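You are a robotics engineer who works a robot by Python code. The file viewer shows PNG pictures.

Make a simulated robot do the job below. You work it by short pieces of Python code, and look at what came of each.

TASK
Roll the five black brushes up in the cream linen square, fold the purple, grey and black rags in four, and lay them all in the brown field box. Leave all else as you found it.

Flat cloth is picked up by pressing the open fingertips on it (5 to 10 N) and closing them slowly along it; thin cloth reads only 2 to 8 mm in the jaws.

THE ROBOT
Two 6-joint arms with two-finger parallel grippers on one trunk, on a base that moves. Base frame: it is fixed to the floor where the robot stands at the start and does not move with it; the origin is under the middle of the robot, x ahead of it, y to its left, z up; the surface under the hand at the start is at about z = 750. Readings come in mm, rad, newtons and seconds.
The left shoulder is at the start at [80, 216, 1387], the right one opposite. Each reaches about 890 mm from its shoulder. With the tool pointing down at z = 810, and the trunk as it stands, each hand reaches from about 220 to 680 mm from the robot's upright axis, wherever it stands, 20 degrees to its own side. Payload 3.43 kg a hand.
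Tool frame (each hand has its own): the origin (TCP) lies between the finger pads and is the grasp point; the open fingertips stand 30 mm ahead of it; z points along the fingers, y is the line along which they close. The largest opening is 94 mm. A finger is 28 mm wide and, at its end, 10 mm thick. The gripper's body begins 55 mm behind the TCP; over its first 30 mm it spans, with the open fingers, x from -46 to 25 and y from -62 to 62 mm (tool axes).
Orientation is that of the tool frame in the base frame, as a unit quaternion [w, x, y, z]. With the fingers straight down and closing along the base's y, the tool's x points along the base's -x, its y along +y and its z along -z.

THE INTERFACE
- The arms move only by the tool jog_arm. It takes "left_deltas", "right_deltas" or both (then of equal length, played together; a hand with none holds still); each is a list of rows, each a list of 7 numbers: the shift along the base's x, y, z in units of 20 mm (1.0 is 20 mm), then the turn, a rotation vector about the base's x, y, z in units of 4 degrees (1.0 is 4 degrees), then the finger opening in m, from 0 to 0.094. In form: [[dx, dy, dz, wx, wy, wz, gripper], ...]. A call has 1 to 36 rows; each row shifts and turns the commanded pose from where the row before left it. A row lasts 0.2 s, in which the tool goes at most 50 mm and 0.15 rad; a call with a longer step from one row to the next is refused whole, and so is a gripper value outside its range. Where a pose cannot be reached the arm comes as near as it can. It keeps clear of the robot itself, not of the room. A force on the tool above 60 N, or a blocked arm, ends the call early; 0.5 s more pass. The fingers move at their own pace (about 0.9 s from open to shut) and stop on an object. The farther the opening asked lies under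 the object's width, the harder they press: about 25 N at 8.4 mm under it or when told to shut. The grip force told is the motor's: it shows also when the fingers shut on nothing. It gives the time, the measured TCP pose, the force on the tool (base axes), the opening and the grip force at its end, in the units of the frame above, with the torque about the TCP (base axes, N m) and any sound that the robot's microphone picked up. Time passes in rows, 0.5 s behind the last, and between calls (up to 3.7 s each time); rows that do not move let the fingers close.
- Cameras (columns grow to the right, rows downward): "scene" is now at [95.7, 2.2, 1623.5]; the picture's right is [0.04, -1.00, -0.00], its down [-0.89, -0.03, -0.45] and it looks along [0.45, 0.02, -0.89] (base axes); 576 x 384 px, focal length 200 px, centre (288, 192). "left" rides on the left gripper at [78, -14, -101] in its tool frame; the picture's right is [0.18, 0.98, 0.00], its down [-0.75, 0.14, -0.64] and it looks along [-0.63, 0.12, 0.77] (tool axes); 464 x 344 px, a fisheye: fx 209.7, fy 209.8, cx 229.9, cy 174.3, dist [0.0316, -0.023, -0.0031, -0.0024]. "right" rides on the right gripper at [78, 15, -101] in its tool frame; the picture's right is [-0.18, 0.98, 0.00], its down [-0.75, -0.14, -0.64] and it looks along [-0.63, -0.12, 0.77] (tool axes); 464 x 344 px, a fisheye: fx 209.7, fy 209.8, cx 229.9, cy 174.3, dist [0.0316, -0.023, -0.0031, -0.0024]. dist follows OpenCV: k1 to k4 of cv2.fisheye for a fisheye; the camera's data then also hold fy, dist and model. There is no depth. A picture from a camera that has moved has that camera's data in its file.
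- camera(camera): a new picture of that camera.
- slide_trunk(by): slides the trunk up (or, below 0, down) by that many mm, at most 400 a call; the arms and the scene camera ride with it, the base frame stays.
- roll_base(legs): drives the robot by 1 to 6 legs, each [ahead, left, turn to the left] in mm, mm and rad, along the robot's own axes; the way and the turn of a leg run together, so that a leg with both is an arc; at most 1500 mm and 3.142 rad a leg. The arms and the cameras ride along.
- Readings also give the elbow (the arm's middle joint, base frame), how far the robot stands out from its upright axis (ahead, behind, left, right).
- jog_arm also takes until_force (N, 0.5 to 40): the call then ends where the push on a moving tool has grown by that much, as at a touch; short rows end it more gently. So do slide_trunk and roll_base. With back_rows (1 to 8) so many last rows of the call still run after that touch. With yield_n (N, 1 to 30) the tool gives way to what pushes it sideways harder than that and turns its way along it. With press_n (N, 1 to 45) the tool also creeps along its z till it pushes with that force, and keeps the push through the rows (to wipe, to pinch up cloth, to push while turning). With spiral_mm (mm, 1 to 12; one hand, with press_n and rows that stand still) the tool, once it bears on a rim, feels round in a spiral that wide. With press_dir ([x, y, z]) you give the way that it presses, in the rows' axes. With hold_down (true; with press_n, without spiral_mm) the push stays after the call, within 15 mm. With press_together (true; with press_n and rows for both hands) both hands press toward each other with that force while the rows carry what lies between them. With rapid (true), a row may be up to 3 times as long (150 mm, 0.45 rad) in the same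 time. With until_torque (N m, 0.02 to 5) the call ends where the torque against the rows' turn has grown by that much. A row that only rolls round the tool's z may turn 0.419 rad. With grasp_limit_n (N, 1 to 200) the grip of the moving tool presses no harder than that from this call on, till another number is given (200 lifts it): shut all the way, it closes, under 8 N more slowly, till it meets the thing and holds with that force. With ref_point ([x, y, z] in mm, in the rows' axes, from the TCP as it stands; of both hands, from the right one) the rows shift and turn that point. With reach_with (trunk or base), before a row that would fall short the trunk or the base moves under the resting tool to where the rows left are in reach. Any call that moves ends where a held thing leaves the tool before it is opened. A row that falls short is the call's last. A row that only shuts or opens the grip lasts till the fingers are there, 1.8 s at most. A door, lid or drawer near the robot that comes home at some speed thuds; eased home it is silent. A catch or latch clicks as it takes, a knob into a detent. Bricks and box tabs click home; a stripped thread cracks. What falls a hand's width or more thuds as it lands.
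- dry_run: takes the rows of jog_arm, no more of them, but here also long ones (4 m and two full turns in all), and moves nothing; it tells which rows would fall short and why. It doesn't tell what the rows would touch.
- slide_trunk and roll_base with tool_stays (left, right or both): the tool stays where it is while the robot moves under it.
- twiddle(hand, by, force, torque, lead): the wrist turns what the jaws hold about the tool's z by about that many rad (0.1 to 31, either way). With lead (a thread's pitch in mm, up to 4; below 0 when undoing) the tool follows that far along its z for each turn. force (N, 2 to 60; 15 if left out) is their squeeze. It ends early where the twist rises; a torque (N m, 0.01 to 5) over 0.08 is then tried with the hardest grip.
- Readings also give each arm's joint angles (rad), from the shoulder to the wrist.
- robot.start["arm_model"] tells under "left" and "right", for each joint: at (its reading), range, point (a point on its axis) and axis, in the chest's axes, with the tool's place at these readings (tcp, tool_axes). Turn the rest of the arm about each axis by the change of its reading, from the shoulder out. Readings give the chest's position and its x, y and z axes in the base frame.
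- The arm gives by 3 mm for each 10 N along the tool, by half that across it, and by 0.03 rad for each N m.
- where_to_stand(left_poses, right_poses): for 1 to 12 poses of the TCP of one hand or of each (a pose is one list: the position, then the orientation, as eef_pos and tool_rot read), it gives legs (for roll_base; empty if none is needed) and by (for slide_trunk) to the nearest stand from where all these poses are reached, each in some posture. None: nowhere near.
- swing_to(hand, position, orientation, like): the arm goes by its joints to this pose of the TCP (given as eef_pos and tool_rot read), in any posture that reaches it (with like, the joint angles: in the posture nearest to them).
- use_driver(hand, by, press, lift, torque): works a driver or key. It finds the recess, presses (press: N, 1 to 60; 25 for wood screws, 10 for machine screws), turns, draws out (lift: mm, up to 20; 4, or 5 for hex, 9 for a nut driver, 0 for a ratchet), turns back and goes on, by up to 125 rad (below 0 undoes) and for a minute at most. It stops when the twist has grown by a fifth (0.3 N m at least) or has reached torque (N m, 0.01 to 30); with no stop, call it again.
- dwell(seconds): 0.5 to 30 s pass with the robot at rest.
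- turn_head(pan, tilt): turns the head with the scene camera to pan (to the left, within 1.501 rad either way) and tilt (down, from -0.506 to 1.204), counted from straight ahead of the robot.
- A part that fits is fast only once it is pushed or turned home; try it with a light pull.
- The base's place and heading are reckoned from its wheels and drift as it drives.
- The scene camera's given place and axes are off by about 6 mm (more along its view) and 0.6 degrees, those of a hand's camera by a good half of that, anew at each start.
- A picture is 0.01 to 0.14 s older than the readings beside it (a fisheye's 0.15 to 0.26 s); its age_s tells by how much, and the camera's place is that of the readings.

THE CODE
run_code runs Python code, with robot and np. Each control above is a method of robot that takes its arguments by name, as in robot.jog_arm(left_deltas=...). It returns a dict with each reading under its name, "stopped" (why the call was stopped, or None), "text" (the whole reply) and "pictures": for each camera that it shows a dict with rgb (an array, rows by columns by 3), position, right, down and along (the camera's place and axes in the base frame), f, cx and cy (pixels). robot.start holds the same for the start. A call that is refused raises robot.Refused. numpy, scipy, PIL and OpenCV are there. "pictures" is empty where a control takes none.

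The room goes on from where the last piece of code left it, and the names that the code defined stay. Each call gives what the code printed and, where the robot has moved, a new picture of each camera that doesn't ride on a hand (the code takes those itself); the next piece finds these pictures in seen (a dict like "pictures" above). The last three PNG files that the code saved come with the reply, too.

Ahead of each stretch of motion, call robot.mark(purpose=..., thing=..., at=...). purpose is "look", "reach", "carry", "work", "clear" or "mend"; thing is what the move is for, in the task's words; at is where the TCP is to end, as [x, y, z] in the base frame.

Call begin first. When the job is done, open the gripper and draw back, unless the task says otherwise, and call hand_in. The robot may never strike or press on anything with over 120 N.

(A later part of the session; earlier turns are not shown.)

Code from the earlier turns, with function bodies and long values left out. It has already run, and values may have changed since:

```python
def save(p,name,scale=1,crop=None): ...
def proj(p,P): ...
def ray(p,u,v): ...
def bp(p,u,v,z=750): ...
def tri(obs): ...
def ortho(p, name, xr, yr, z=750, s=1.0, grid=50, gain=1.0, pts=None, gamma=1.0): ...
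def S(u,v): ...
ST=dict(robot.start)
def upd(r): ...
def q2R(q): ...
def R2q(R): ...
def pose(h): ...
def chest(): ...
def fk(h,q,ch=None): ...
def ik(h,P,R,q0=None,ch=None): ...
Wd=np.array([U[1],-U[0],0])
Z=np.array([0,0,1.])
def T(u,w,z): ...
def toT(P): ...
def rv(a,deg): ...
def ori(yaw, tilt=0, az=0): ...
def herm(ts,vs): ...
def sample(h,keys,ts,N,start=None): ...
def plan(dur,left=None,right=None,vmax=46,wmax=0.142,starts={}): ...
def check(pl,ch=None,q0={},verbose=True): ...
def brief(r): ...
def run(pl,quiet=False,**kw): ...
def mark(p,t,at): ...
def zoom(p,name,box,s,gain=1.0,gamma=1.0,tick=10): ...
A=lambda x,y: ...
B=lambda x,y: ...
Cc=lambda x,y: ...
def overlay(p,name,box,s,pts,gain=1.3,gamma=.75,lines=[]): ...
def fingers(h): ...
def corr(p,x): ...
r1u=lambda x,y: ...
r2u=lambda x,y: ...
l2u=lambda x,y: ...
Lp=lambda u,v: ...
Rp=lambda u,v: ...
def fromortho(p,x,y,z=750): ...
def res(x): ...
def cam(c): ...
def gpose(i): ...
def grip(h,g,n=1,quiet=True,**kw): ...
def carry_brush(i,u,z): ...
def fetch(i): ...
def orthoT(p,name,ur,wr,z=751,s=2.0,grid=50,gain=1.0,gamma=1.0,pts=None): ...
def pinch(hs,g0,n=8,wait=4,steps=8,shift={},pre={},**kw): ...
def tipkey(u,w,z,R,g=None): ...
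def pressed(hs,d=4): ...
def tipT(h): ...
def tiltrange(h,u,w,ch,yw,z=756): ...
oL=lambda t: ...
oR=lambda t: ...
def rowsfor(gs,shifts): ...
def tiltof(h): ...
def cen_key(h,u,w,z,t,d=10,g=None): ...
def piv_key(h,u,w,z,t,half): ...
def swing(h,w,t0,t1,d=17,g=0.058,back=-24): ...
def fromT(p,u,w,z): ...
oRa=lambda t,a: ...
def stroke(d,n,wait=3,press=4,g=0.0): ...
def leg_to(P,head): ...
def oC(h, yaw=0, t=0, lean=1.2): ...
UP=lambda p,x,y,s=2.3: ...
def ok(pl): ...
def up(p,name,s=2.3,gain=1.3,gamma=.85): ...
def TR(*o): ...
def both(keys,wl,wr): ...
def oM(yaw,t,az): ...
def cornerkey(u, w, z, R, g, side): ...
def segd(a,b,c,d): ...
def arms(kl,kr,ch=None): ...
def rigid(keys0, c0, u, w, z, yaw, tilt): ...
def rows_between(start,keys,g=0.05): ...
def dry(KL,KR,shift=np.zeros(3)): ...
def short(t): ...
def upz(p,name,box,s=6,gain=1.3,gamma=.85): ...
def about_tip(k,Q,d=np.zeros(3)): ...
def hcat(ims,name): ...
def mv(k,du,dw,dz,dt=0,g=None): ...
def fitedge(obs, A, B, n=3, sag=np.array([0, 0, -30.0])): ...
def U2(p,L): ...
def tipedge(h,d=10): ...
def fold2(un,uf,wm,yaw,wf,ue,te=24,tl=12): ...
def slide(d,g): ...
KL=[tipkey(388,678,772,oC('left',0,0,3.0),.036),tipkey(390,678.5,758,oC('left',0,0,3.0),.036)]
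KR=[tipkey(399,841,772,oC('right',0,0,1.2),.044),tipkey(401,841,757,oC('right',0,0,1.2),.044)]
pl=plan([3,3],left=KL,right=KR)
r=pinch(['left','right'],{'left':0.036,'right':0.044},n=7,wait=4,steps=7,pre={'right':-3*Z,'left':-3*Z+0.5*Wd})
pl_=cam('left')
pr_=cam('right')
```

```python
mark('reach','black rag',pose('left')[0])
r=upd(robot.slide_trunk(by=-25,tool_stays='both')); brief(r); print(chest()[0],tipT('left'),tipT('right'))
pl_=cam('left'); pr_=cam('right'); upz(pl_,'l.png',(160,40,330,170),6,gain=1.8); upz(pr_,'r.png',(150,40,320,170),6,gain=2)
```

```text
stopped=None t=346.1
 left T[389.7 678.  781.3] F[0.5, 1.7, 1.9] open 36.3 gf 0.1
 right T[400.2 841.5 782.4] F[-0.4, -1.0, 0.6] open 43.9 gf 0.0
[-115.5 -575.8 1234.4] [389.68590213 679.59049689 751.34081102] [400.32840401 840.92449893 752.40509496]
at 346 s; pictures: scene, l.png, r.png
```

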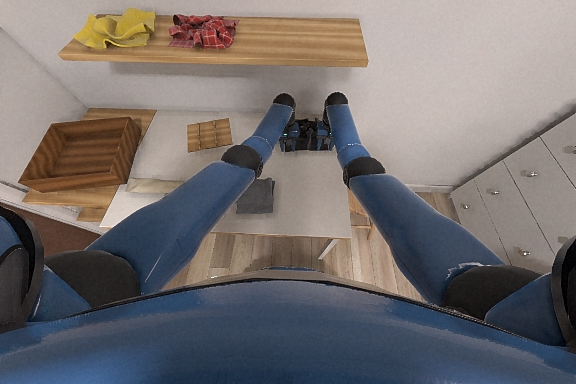

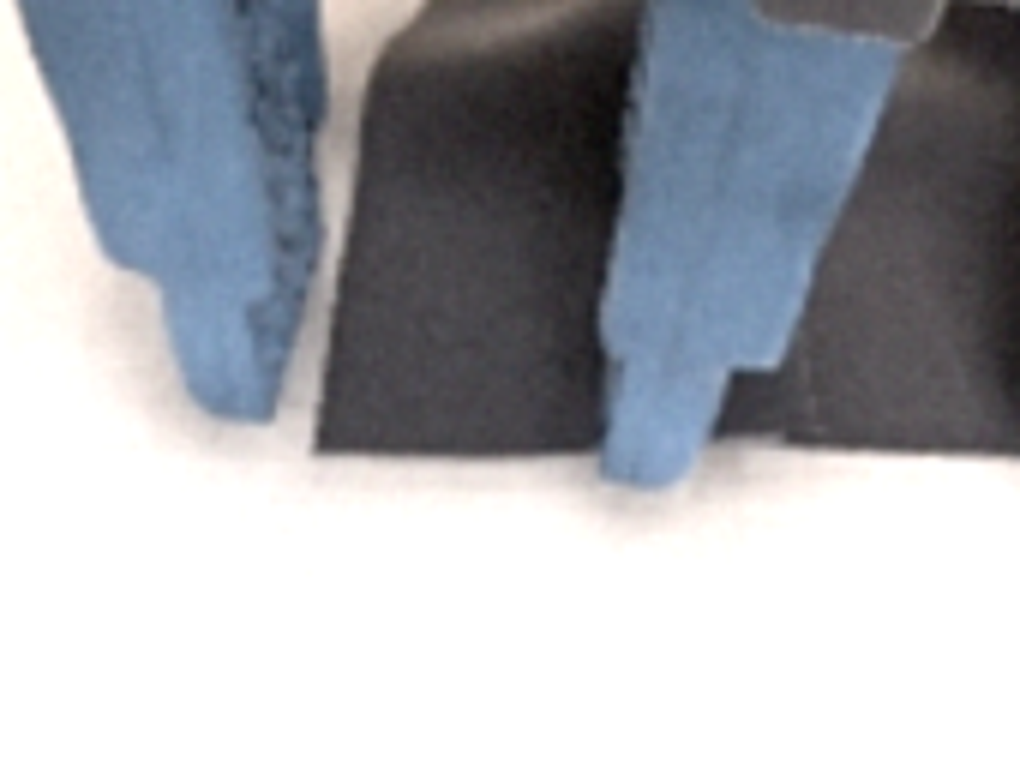

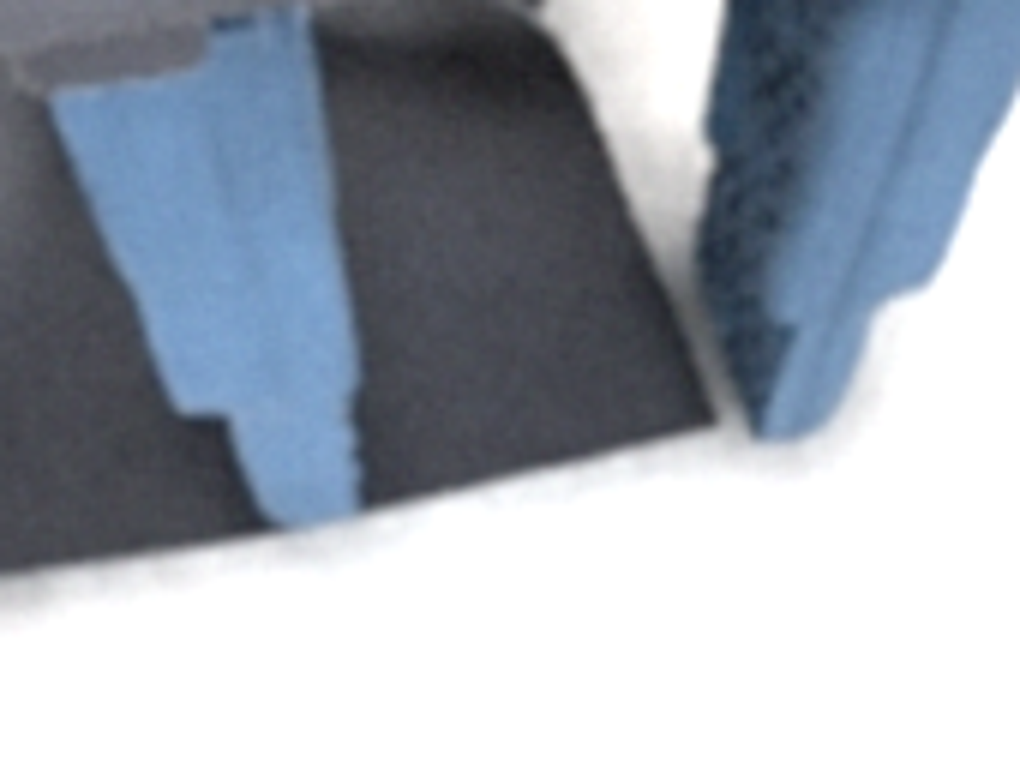

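```python
mark('work','black rag',pose('left')[0])
r=pinch(['left','right'],{'left':0.036,'right':0.044},n=7,wait=3,steps=7)
pl_=cam('left'); pr_=cam('right'); upz(pl_,'l.png',(160,40,330,170),6,gain=1.8); upz(pr_,'r.png',(150,40,320,170),6,gain=2)
print(tipT('left'),tipT('right'))
```

```text
stopped=None t=359.1
 left T[390.3 679.  781. ] F[-1.5, -0.7, 7.5] open 5.5 gf 4.1
 right T[400.6 841.  781.6] F[1.3, -0.3, 6.3] open 6.9 gf 4.8
[390.47073249 680.83952869 751.05399498] [400.8463651  840.45866795 751.60635534]
at 359 s; pictures: scene, l.png, r.png
```

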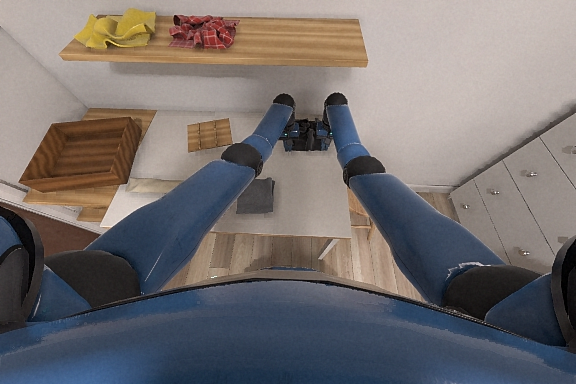

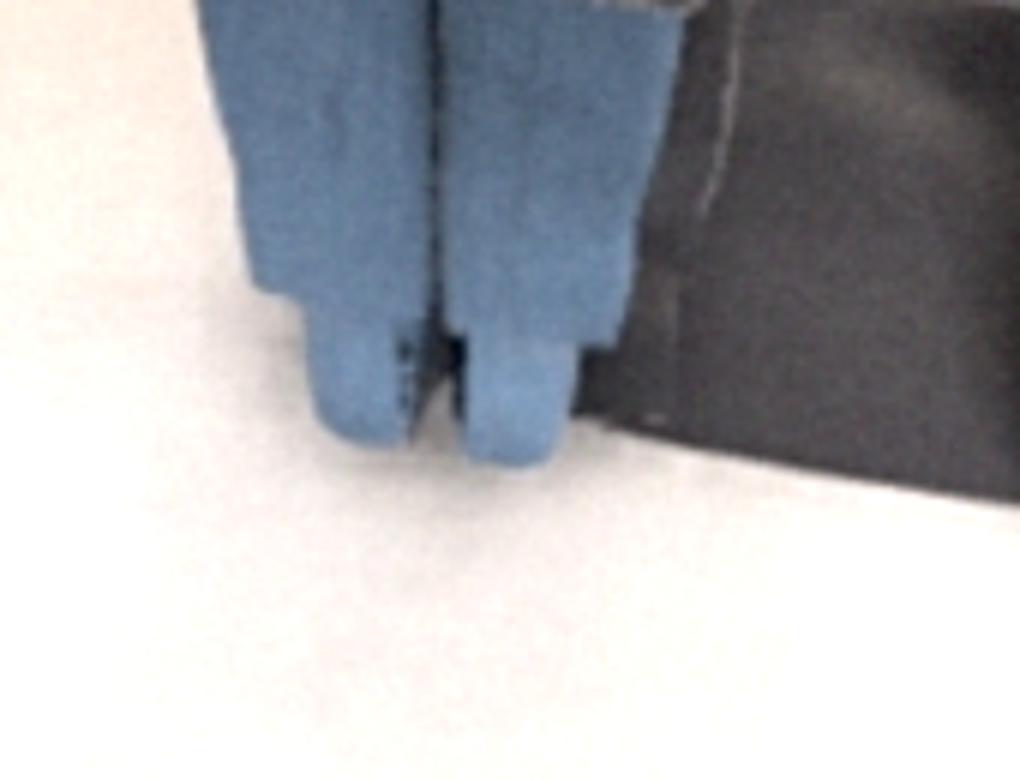

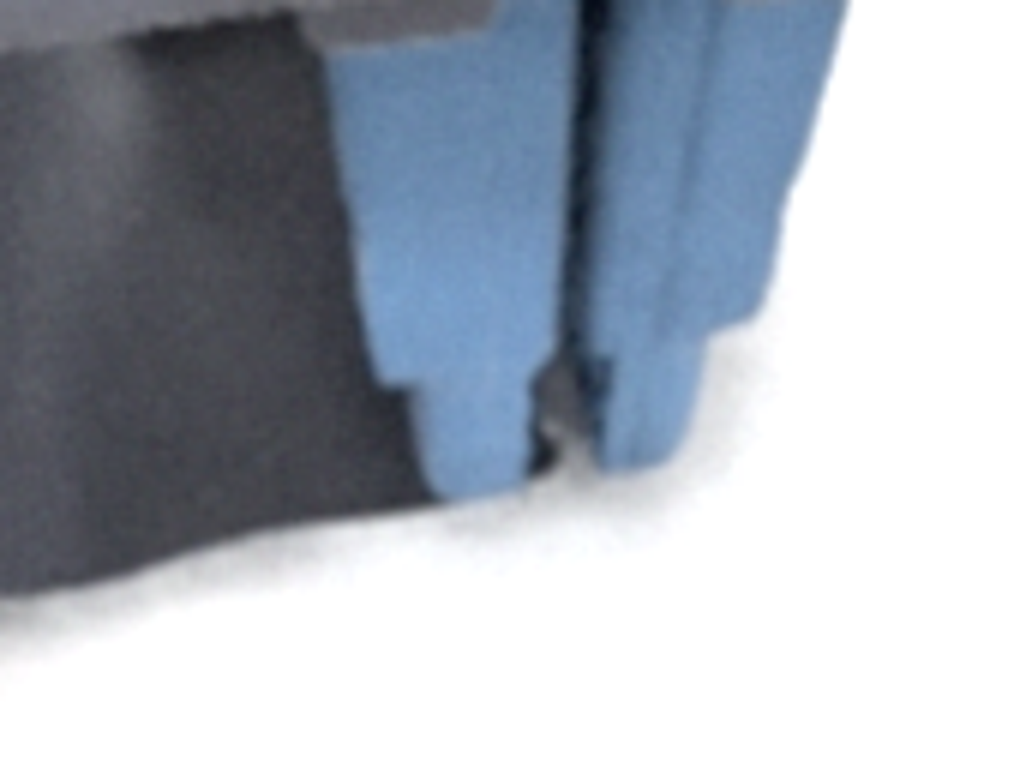

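```python
st=pressed(['left','right'],3)
KL=[tipkey(388,681,768,oC('left',0,2,1),0.0),tipkey(335,688,815,oC('left',0,14,0),0.0),tipkey(240,698,850,oC('left',0,24,0),0.0)]
KR=[tipkey(398,842,768,oC('right',0,2,1),0.0),tipkey(340,864,815,oC('right',0,14,0),0.0),tipkey(240,888,850,oC('right',0,24,0),0.0)]
pl=plan([3,5,6],left=KL,right=KR,starts=st); check(pl); ok(pl)
mark('work','black rag',KL[-1][0]); r=run(pl)
assert min(ST['left_opening'],ST['right_opening'])>1.5
r=upd(robot.slide_trunk(by=166)); brief(r); print(chest()[0])
pl_=cam('left'); pr_=cam('right'); up(pl_,'l.png',gain=1.6); up(pr_,'r.png',gain=1.8)
print(tipT('left'),tipT('right'))
```

```text
left rows 14 ikerr 0.0 shelf 57 elbow z 900 maxdq 0.17 q5min 1.41 qend [-0.53  0.3   0.    1.93 -0.21 -1.86  0.43]
right rows 14 ikerr 0.0 shelf 54 elbow z 884 maxdq 0.17 q5min 1.52 qend [-0.09  0.17  0.    2.12 -0.04 -1.87  0.07]
every row is in reach
stopped=None t=362.4
 left T[227.1 696.4 874.9] F[-0.2, -1.4, -1.6] open 2.5 gf 24.9
 right T[227.6 888.1 874.6] F[1.7, -0.9, 0.8] open 2.3 gf 24.4
stopped=None t=365.1
 left T[ 226.8  697.2 1039.8] F[-0.5, 0.9, -1.2] open 2.5 gf 24.9
 right T[ 228.1  887.9 1040.1] F[0.1, -1.0, -0.6] open 2.3 gf 25.1
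[-115.  -575.9 1397.7]
[ 238.83596266  697.07455444 1012.33351734] [ 240.0336422   887.92404231 1012.58637612]
at 365 s; pictures: scene, l.png, r.png
```

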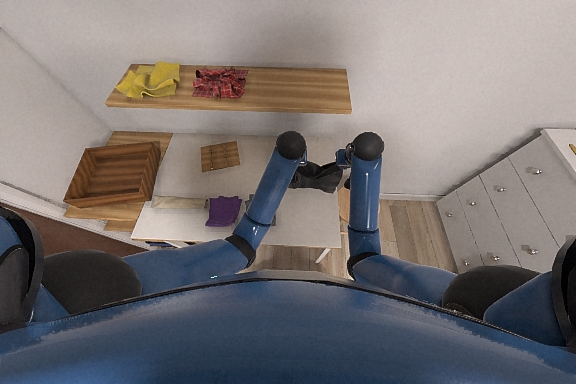

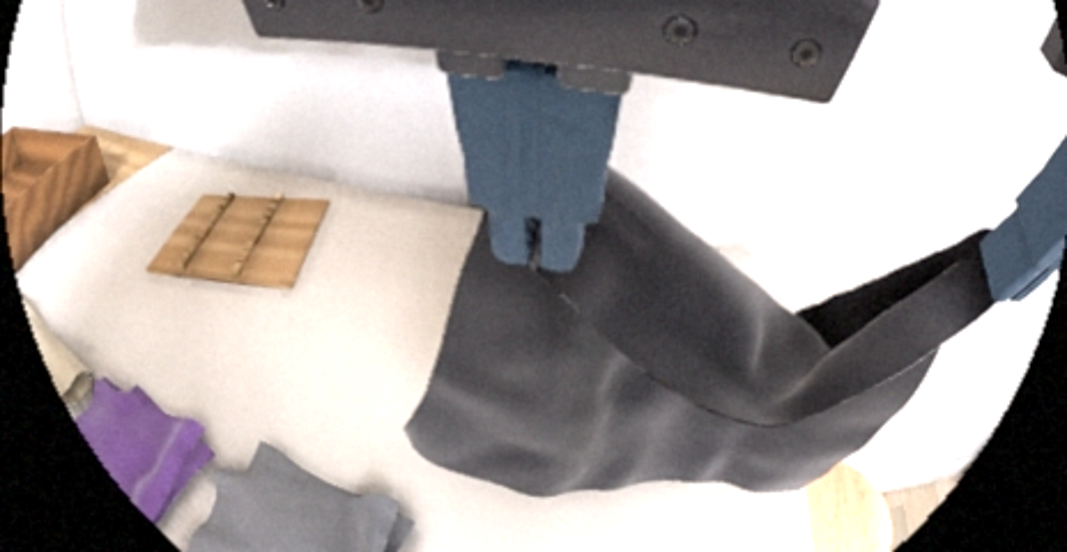

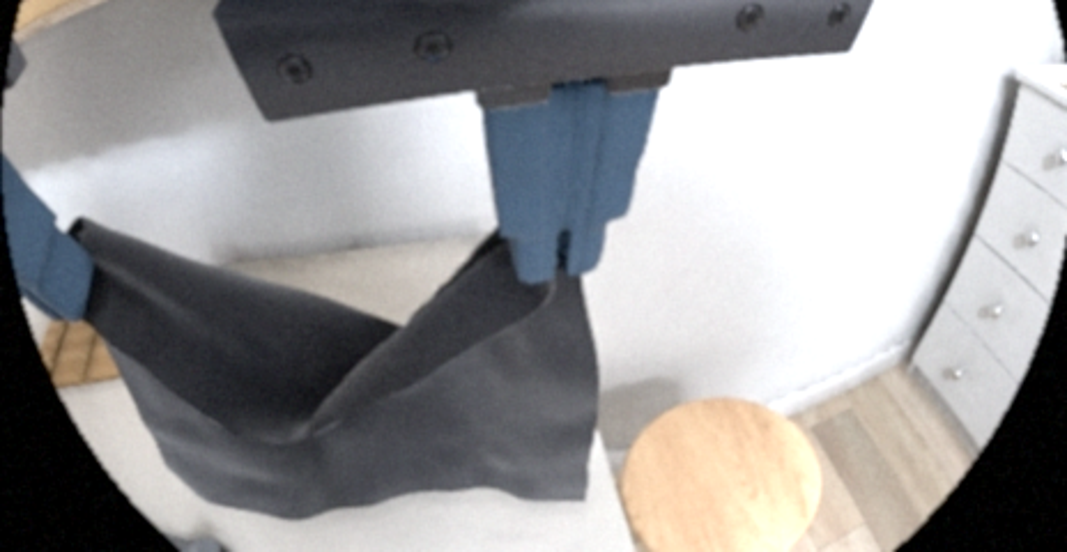

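```python
obs=[U2(pl_,[(570,305),(620,353),(680,395),(735,418),(785,424),(850,395),(920,355),(970,318)]),U2(pr_,[(120,345),(170,390),(225,430),(290,441),(340,418),(420,378),(480,345),(535,310)])]
print(fitedge(obs,tipedge('left',6),tipedge('right',8),n=3,sag=np.array([0,0,-50.])))
print('BL',TR(UP(pl_,404,428),UP(pr_,165,462)),'m1',TR(UP(pl_,545,495),UP(pr_,292,518)),'m2',TR(UP(pl_,690,480),UP(pr_,455,490)),'BR',TR(UP(pl_,805,487),UP(pr_,584,499)))
```

```text
(np.float64(248.11826649968816), array([[ 233.,  697., 1010.],
       [ 235.,  720.,  972.],
       [ 218.,  748.,  965.],
       [ 208.,  785.,  970.],
       [ 220.,  832.,  974.],
       [ 237.,  873.,  983.],
       [ 233.,  888., 1008.]]), np.float64(3.2253588330455036))
BL (array([251.3, 629.1, 850.6]), [5.0, 5.0]) m1 (array([239.6, 714.4, 817.1]), [0.7, 0.7]) m2 (array([277.4, 814.8, 779.1]), [2.1, 2.1]) BR (array([254.8, 896.7, 795.6]), [9.3, 9.3])
at 365 s; pictures: none, as the robot has not moved
```

```python
KL=[tipkey(170,686,1006,oC('left',0,24,0),0.0),tipkey(102,680,1000,oC('left',0,24,0),0.0)]
KR=[tipkey(170,897,1006,oC('right',0,24,0),0.0),tipkey(102,902,1000,oC('right',0,24,0),0.0)]
pl=plan([4,5],left=KL,right=KR); check(pl); ok(pl)
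mark('work','black rag',KL[-1][0]); r=run(pl)
pl_=cam('left'); pr_=cam('right'); up(pl_,'l.png',gain=1.6); up(pr_,'r.png',gain=1.8)
print(tipT('left'),tipT('right'))
```

```text
left rows 9 ikerr 0.0 shelf 179 elbow z 1035 maxdq 0.07 q5min 1.86 qend [-0.72 -0.03  0.    2.31 -0.29 -1.95  0.56]
right rows 9 ikerr 0.0 shelf 177 elbow z 1034 maxdq 0.07 q5min 1.86 qend [-0.08 -0.23  0.    2.5  -0.03 -1.86  0.06]
every row is in reach
stopped=None t=370.1
 left T[  89.8  679.5 1028.6] F[2.2, -0.3, -1.1] open 2.5 gf 24.8
 right T[  89.   902.  1028.3] F[2.4, -1.1, 0.4] open 2.3 gf 25.2
[ 101.98858526  679.5677636  1001.18265539] [ 101.19354959  901.8381181  1000.90468287]
at 370 s; pictures: scene, l.png, r.png
```

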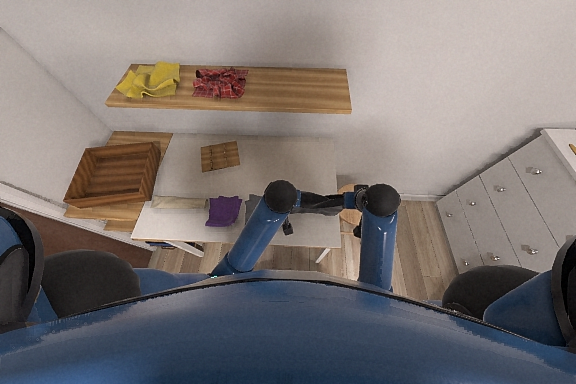

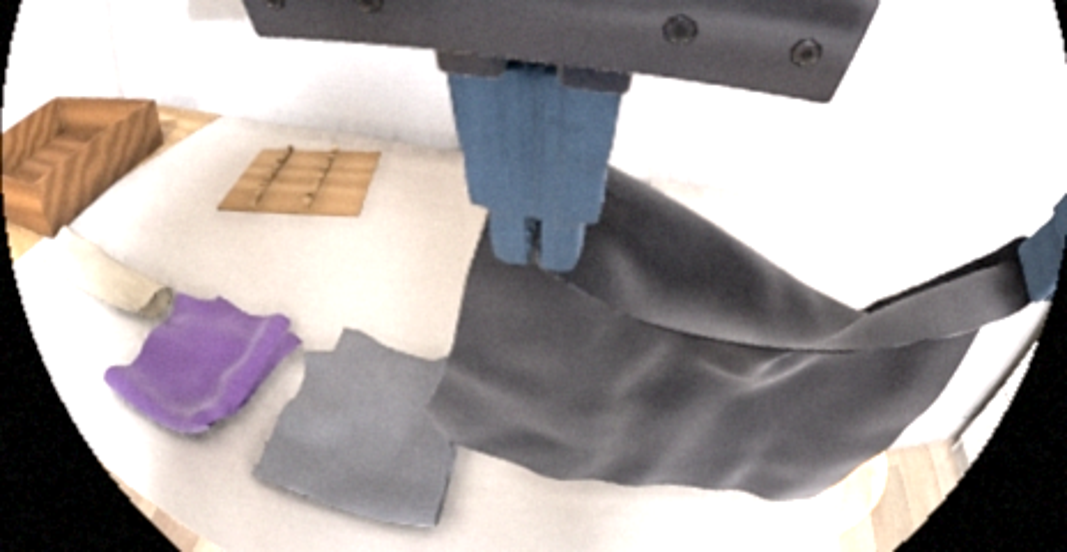

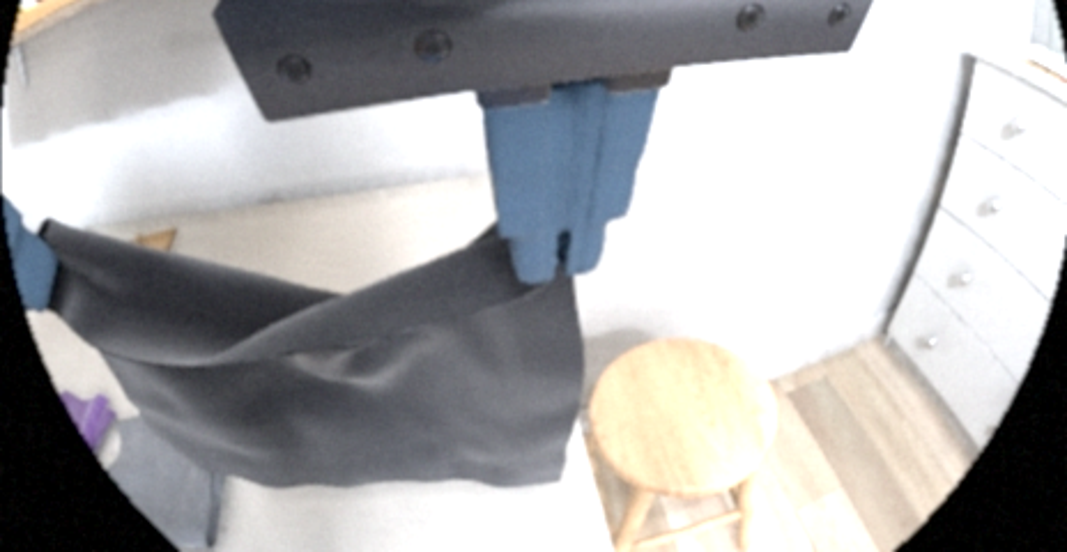

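```python
upz(pl_,'l.png',(170,50,464,230),4,gain=2.0,gamma=.8); upz(pr_,'r.png',(0,70,280,230),4,gain=2.2,gamma=.8)
print('BL',TR(UP(pl_,425,407),UP(pr_,143,420)),'m1',TR(UP(pl_,560,480),UP(pr_,262,485)),'m2',TR(UP(pl_,720,488),UP(pr_,450,480)),'BR',TR(UP(pl_,815,492),UP(pr_,560,481)))
```

```text
BL (array([132.3, 621.6, 850.2]), [9.8, 9.8]) m1 (array([119.2, 704.3, 807.7]), [5.3, 5.3]) m2 (array([145.5, 824.4, 760. ]), [4.6, 4.6]) BR (array([132.7, 900.5, 765. ]), [1.3, 1.3])
at 370 s; pictures: l.png, r.png
```

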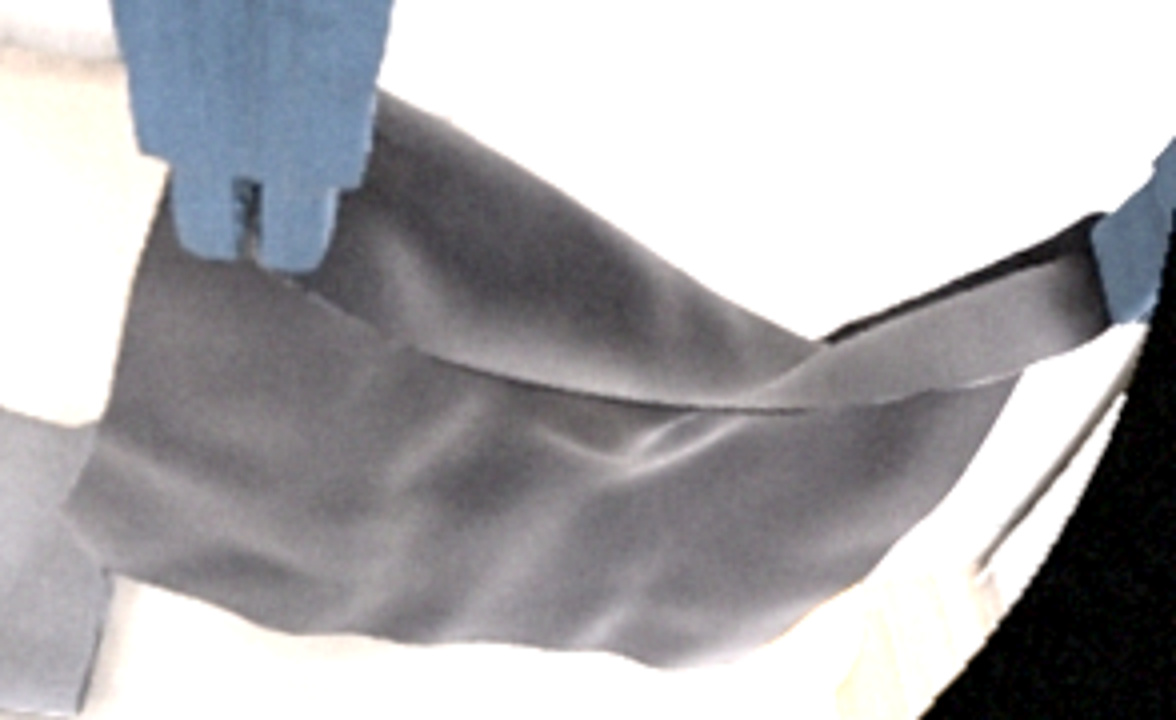

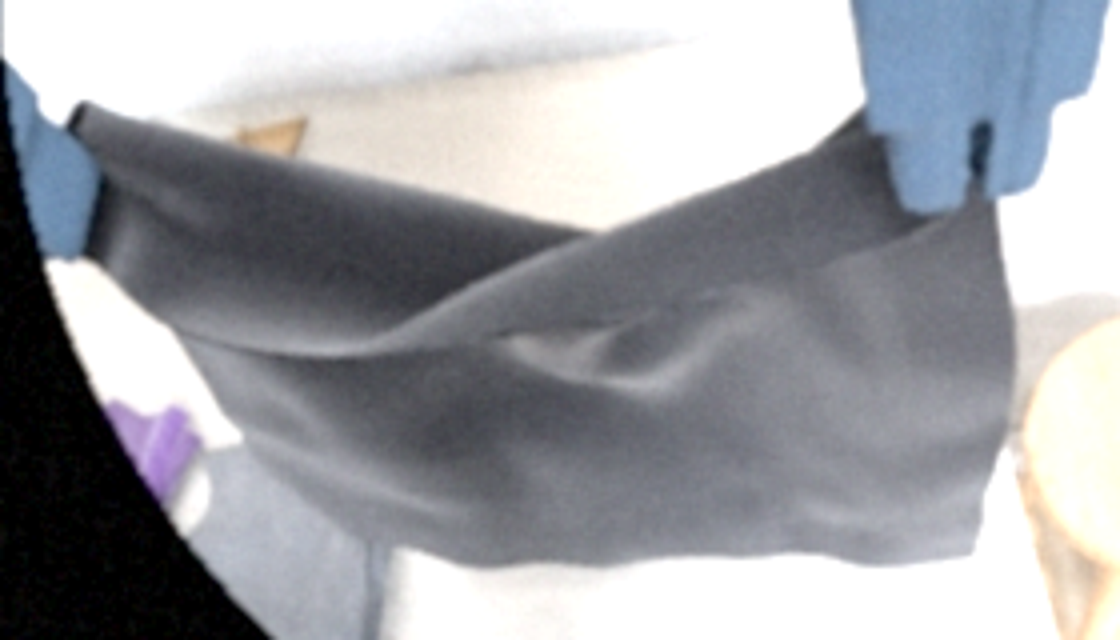

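```python
upz(pr_,'r.png',(0,80,80,170),11,gain=2.6,gamma=.8); upz(pl_,'l.png',(180,50,290,150),9,gain=2.6,gamma=.8); p=cam('scene'); zoom(p,'s.png',(260,170,380,240),9,gain=2.0,gamma=.8)
for w_ in (680,690):
    d=ray(*UP(pr_,47,221)); o=pr_['position']; s=((T(0,w_,0)-o)@Wd)/(d@Wd); print(toT(o+s*d).round())
```

```text
[ 127.  680. 1020.]
[ 120.  690. 1024.]
at 373 s; pictures: r.png, l.png, s.png
```

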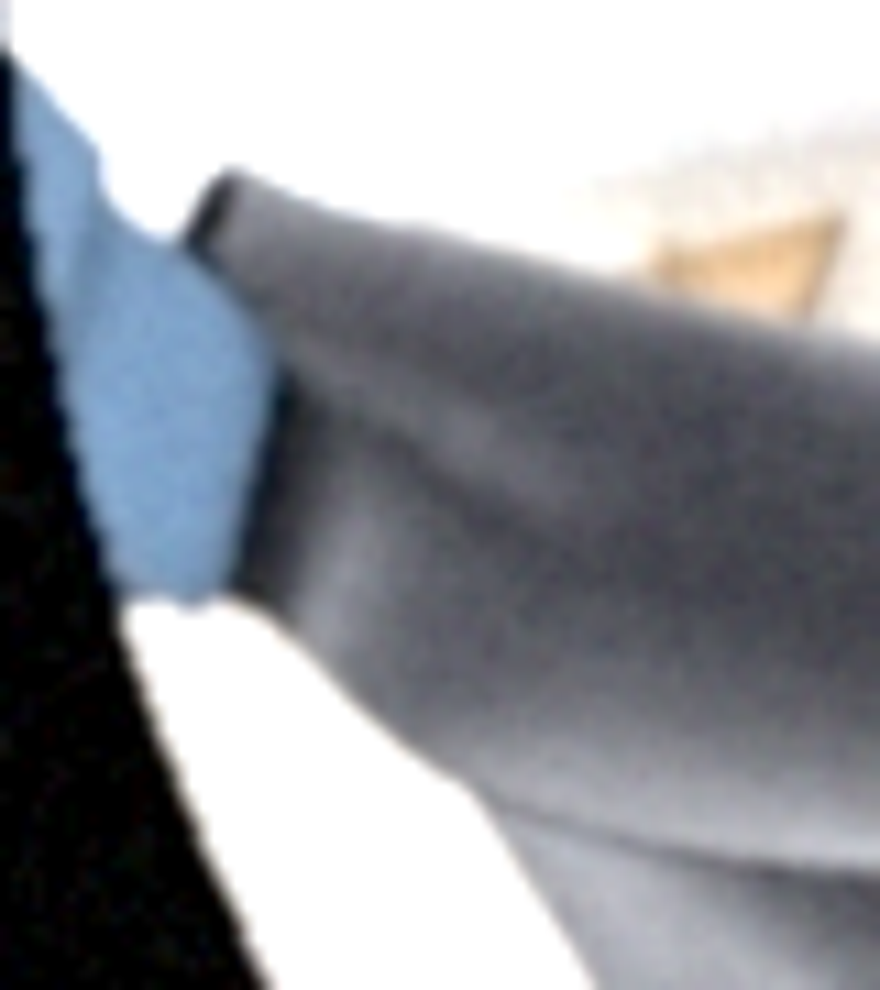

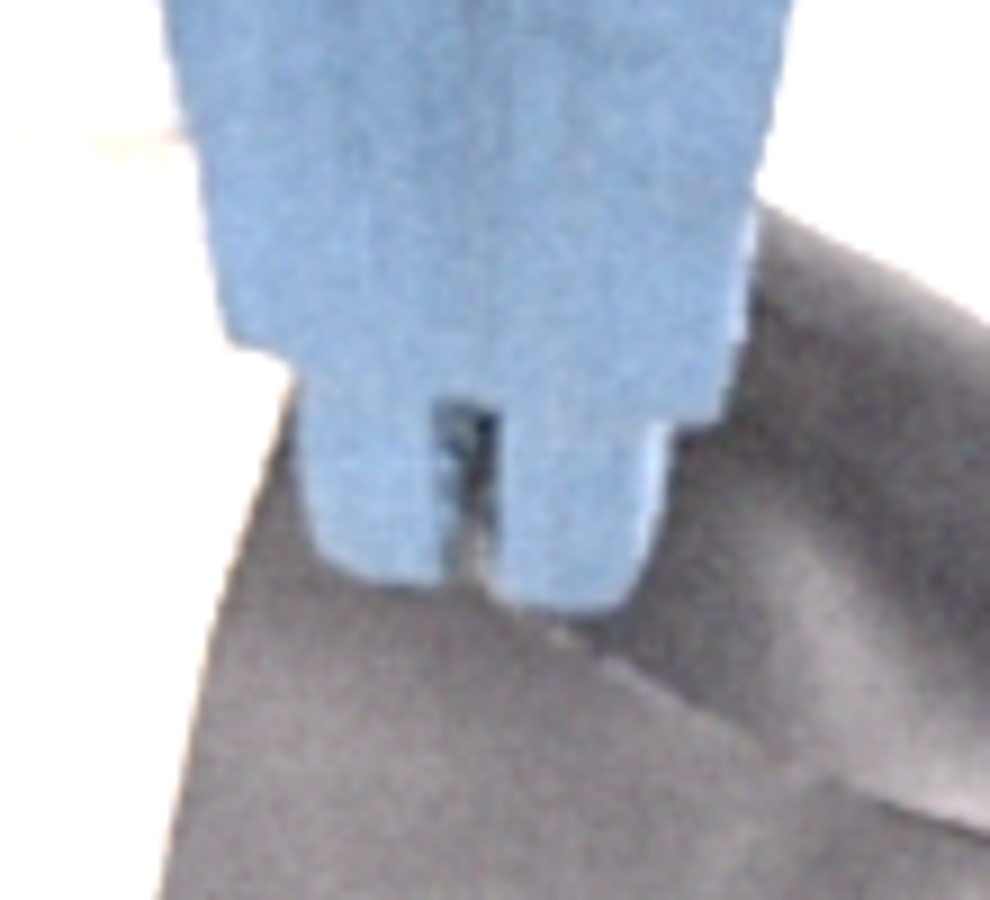

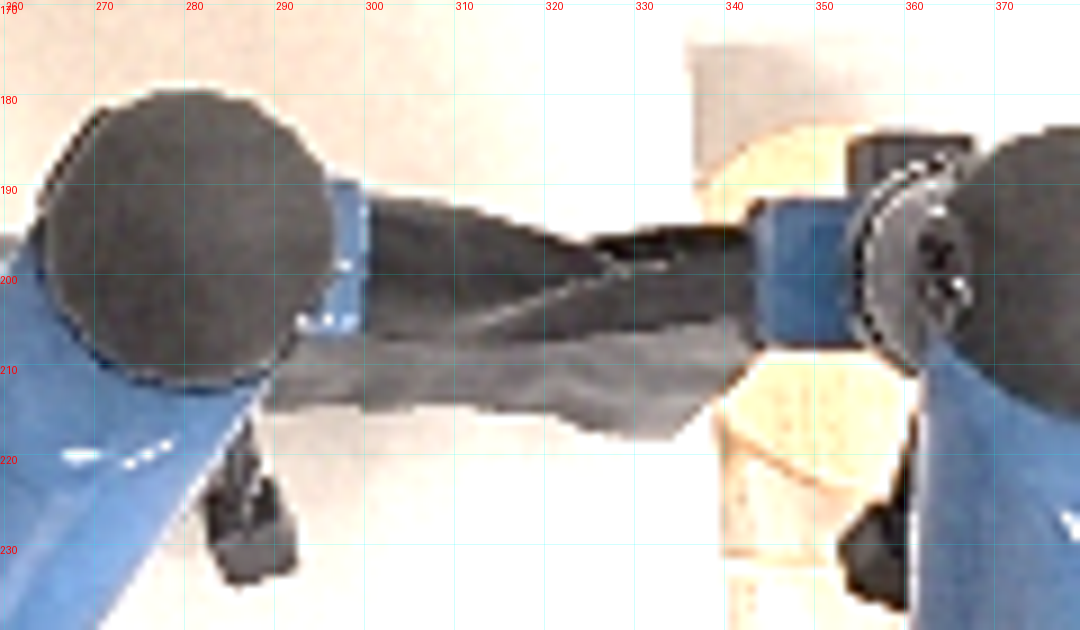

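```python
L=[(103,682,960,24),(108,684,925,23),(124,684,902,20),(205,684,828,11),(272,684,778,3),(262,684,776,0),(245,683,770,0)]
R_=[(103,900,1002,24),(108,896,996,23),(124,896,972,20),(208,896,895,11),(290,896,822,3),(252,898,806,0),(200,899,784,0)]
KL=[tipkey(u,w,z,oC('left',0,t,0)) for u,w,z,t in L]; KR=[tipkey(u,w,z,oC('right',0,t,0)) for u,w,z,t in R_]
pl=plan([4,4],left=KL[:2],right=[KR[0],tipkey(104,896,1001,oC('right',0,24,0))]); check(pl); ok(pl)
mark('work','black rag',KL[1][0]); r=run(pl)
pl_=cam('left'); pr_=cam('right'); up(pl_,'l.png',gain=1.8); up(pr_,'r.png',gain=2.0)
print(tipT('left'),tipT('right'))
```

```text
left rows 8 ikerr 0.0 shelf 307 elbow z 1034 maxdq 0.05 q5min 1.71 qend [-0.71 -0.1   0.    2.13 -0.26 -1.71  0.63]
right rows 8 ikerr 0.0 shelf 315 elbow z 1036 maxdq 0.01 q5min 1.86 qend [-0.11 -0.22  0.    2.5  -0.04 -1.87  0.08]
every row is in reach
stopped=None t=375.1
 left T[ 96.6 683.7 952.1] F[-0.7, 0.4, -1.5] open 2.5 gf 24.8
 right T[  91.9  896.4 1028.6] F[-0.3, -3.8, 1.1] open 2.3 gf 24.5
[108.41281289 683.6732782  924.53675815] [ 104.16434735  896.61089129 1001.21723246]
at 375 s; pictures: scene, l.png, r.png
```

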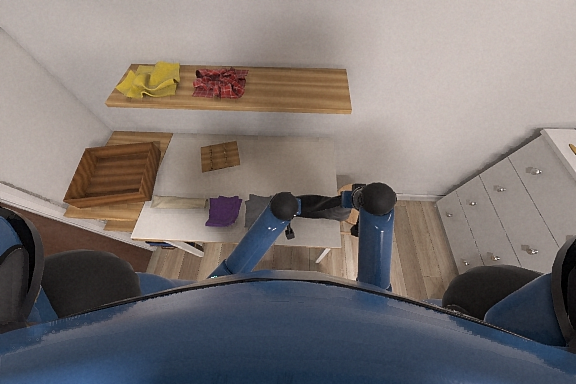

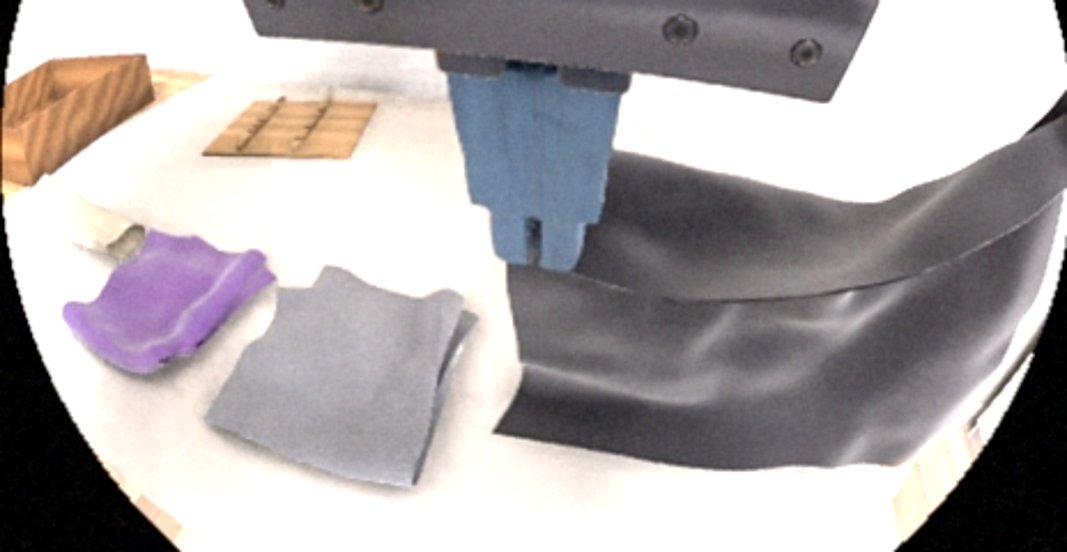

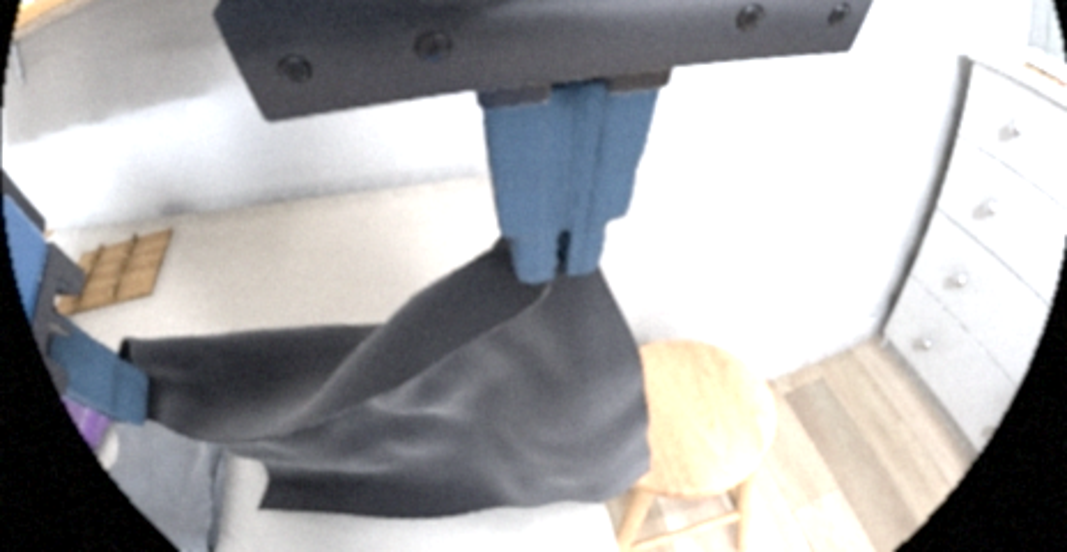

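```python
print('BL',TR(UP(pl_,493,433),UP(pr_,260,508)),'bend',TR(UP(pl_,522,365),UP(pr_,267,462)))
for n,q in (('L',(pl_,493,433)),('L',(pl_,620,457)),('L',(pl_,750,469)),('L',(pl_,840,465)),('L',(pl_,900,463)),('R',(pr_,260,508)),('R',(pr_,420,517)),('R',(pr_,520,505)),('R',(pr_,600,500)),('R',(pr_,648,468))): print(n,toT(bp(*UP(*q),752)).round())
upz(pl_,'l.png',(280,100,464,230),6,gain=1.5,gamma=.8); upz(pr_,'r.png',(170,110,320,240),6,gain=1.6,gamma=.8)
```

```text
BL (array([136.8, 663. , 744.3]), [1.4, 1.4]) bend (array([175.2, 672.4, 763.8]), [2.0, 2.0])
L [131. 664. 752.]
L [129. 740. 752.]
L [126. 820. 752.]
L [126. 886. 752.]
L [122. 938. 752.]
R [135. 667. 752.]
R [129. 796. 752.]
R [129. 867. 752.]
R [121. 922. 752.]
R [136. 962. 752.]
at 375 s; pictures: l.png, r.png
```

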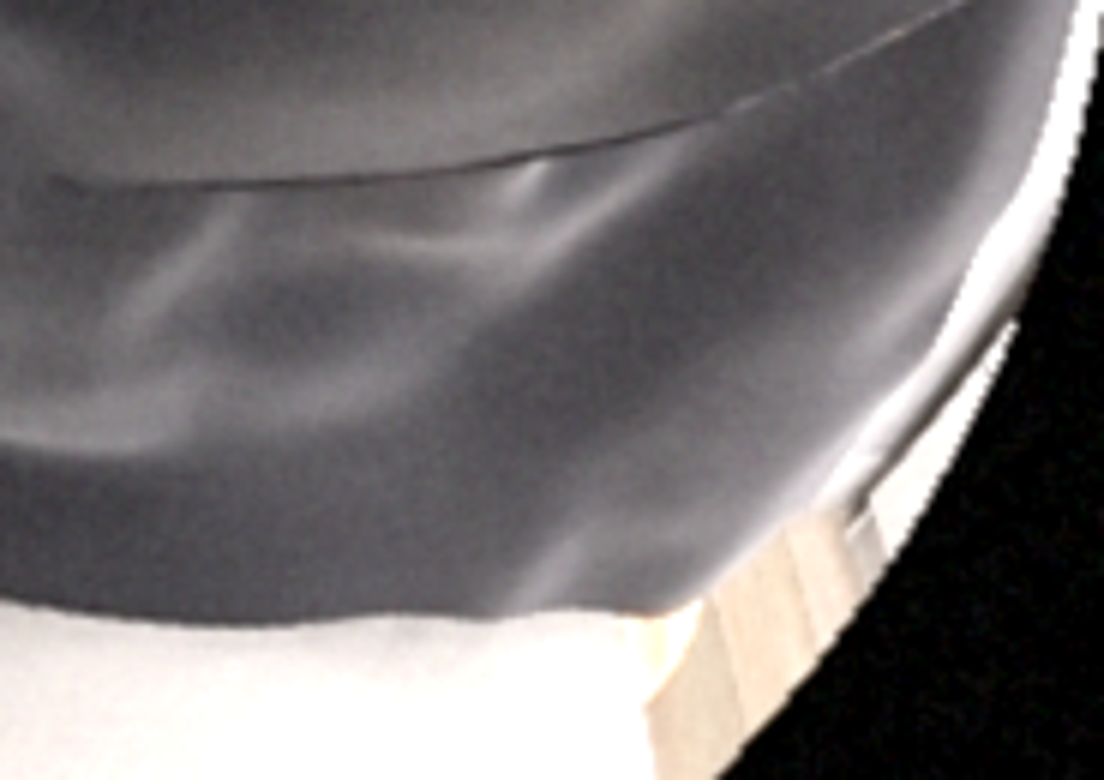

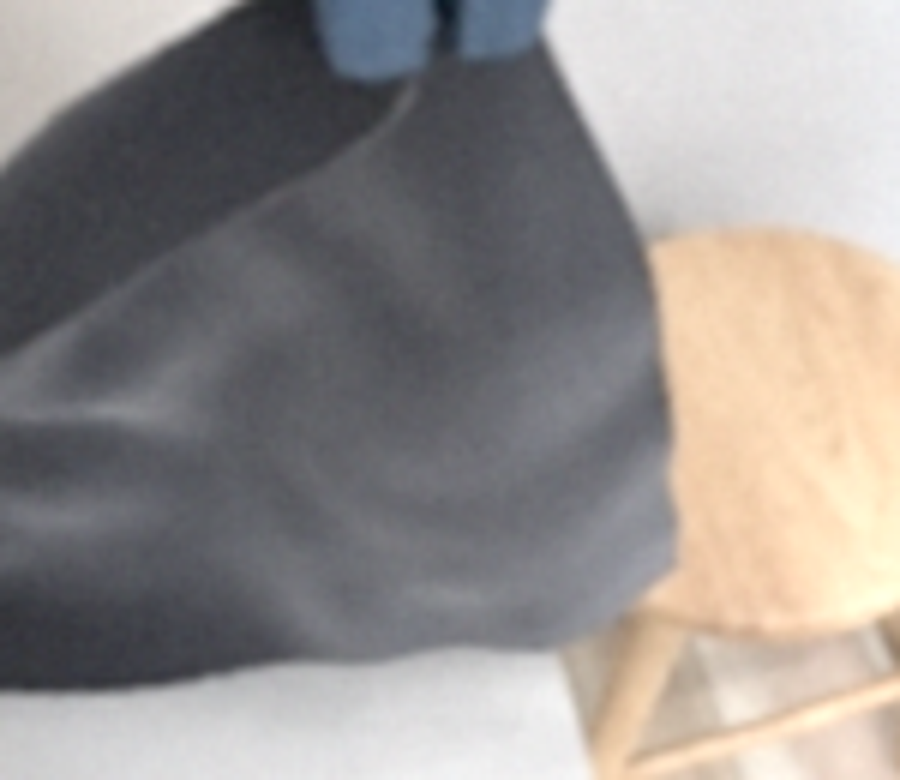

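```python
L=[(112,674,955,23),(135,666,943,19),(210,665,874,11),(292,665,802,3),(258,666,794,0),(208,667,780,0)]
R_=[(108,886,1000,23),(132,881,974,19),(210,881,902,11),(296,881,826,3),(256,882,808,0),(200,884,786,0)]
KL=[tipkey(u,w,z,oC('left',0,t,0)) for u,w,z,t in L]; KR=[tipkey(u,w,z,oC('right',0,t,0)) for u,w,z,t in R_]
pl=plan([4,3,5,5,3.5,4],left=KL,right=KR); check(pl); ok(pl)
mark('work','black rag',KL[-1][0]); r=run(pl)
pl_=cam('left'); pr_=cam('right'); up(pl_,'l.png',gain=1.8); up(pr_,'r.png',gain=2.0); p=cam('scene')
a=orthoT(pl_,None,(60,360),(610,970),z=752,s=1.5,gain=1.7); b=orthoT(pr_,None,(60,360),(610,970),z=752,s=1.5,gain=1.9); c=orthoT(p,None,(60,360),(610,970),z=752,s=1.5,gain=1.6); hcat([a,c,b],'o.png')
print(tipT('left'),tipT('right'))
```

```text
left rows 24 ikerr 0.0 shelf 77 elbow z 1034 maxdq 0.17 q5min 1.44 qend [-0.4   0.3   0.    1.24 -0.   -1.54  0.4 ]
right rows 24 ikerr 0.0 shelf 59 elbow z 1034 maxdq 0.16 q5min 1.57 qend [-0.09  0.17  0.    1.44  0.   -1.61  0.09]
every row is in reach
stopped=None t=381.7
 left T[208.4 667.4 810.4] F[1.1, -1.2, -2.9] open 2.5 gf 24.3
 right T[200.2 883.9 816. ] F[1.0, -2.3, 0.8] open 2.3 gf 24.9
[208.32009902 667.32936189 780.40012008] [200.05174407 883.91046088 786.00053943]
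at 382 s; pictures: scene, l.png, r.png, o.png
```

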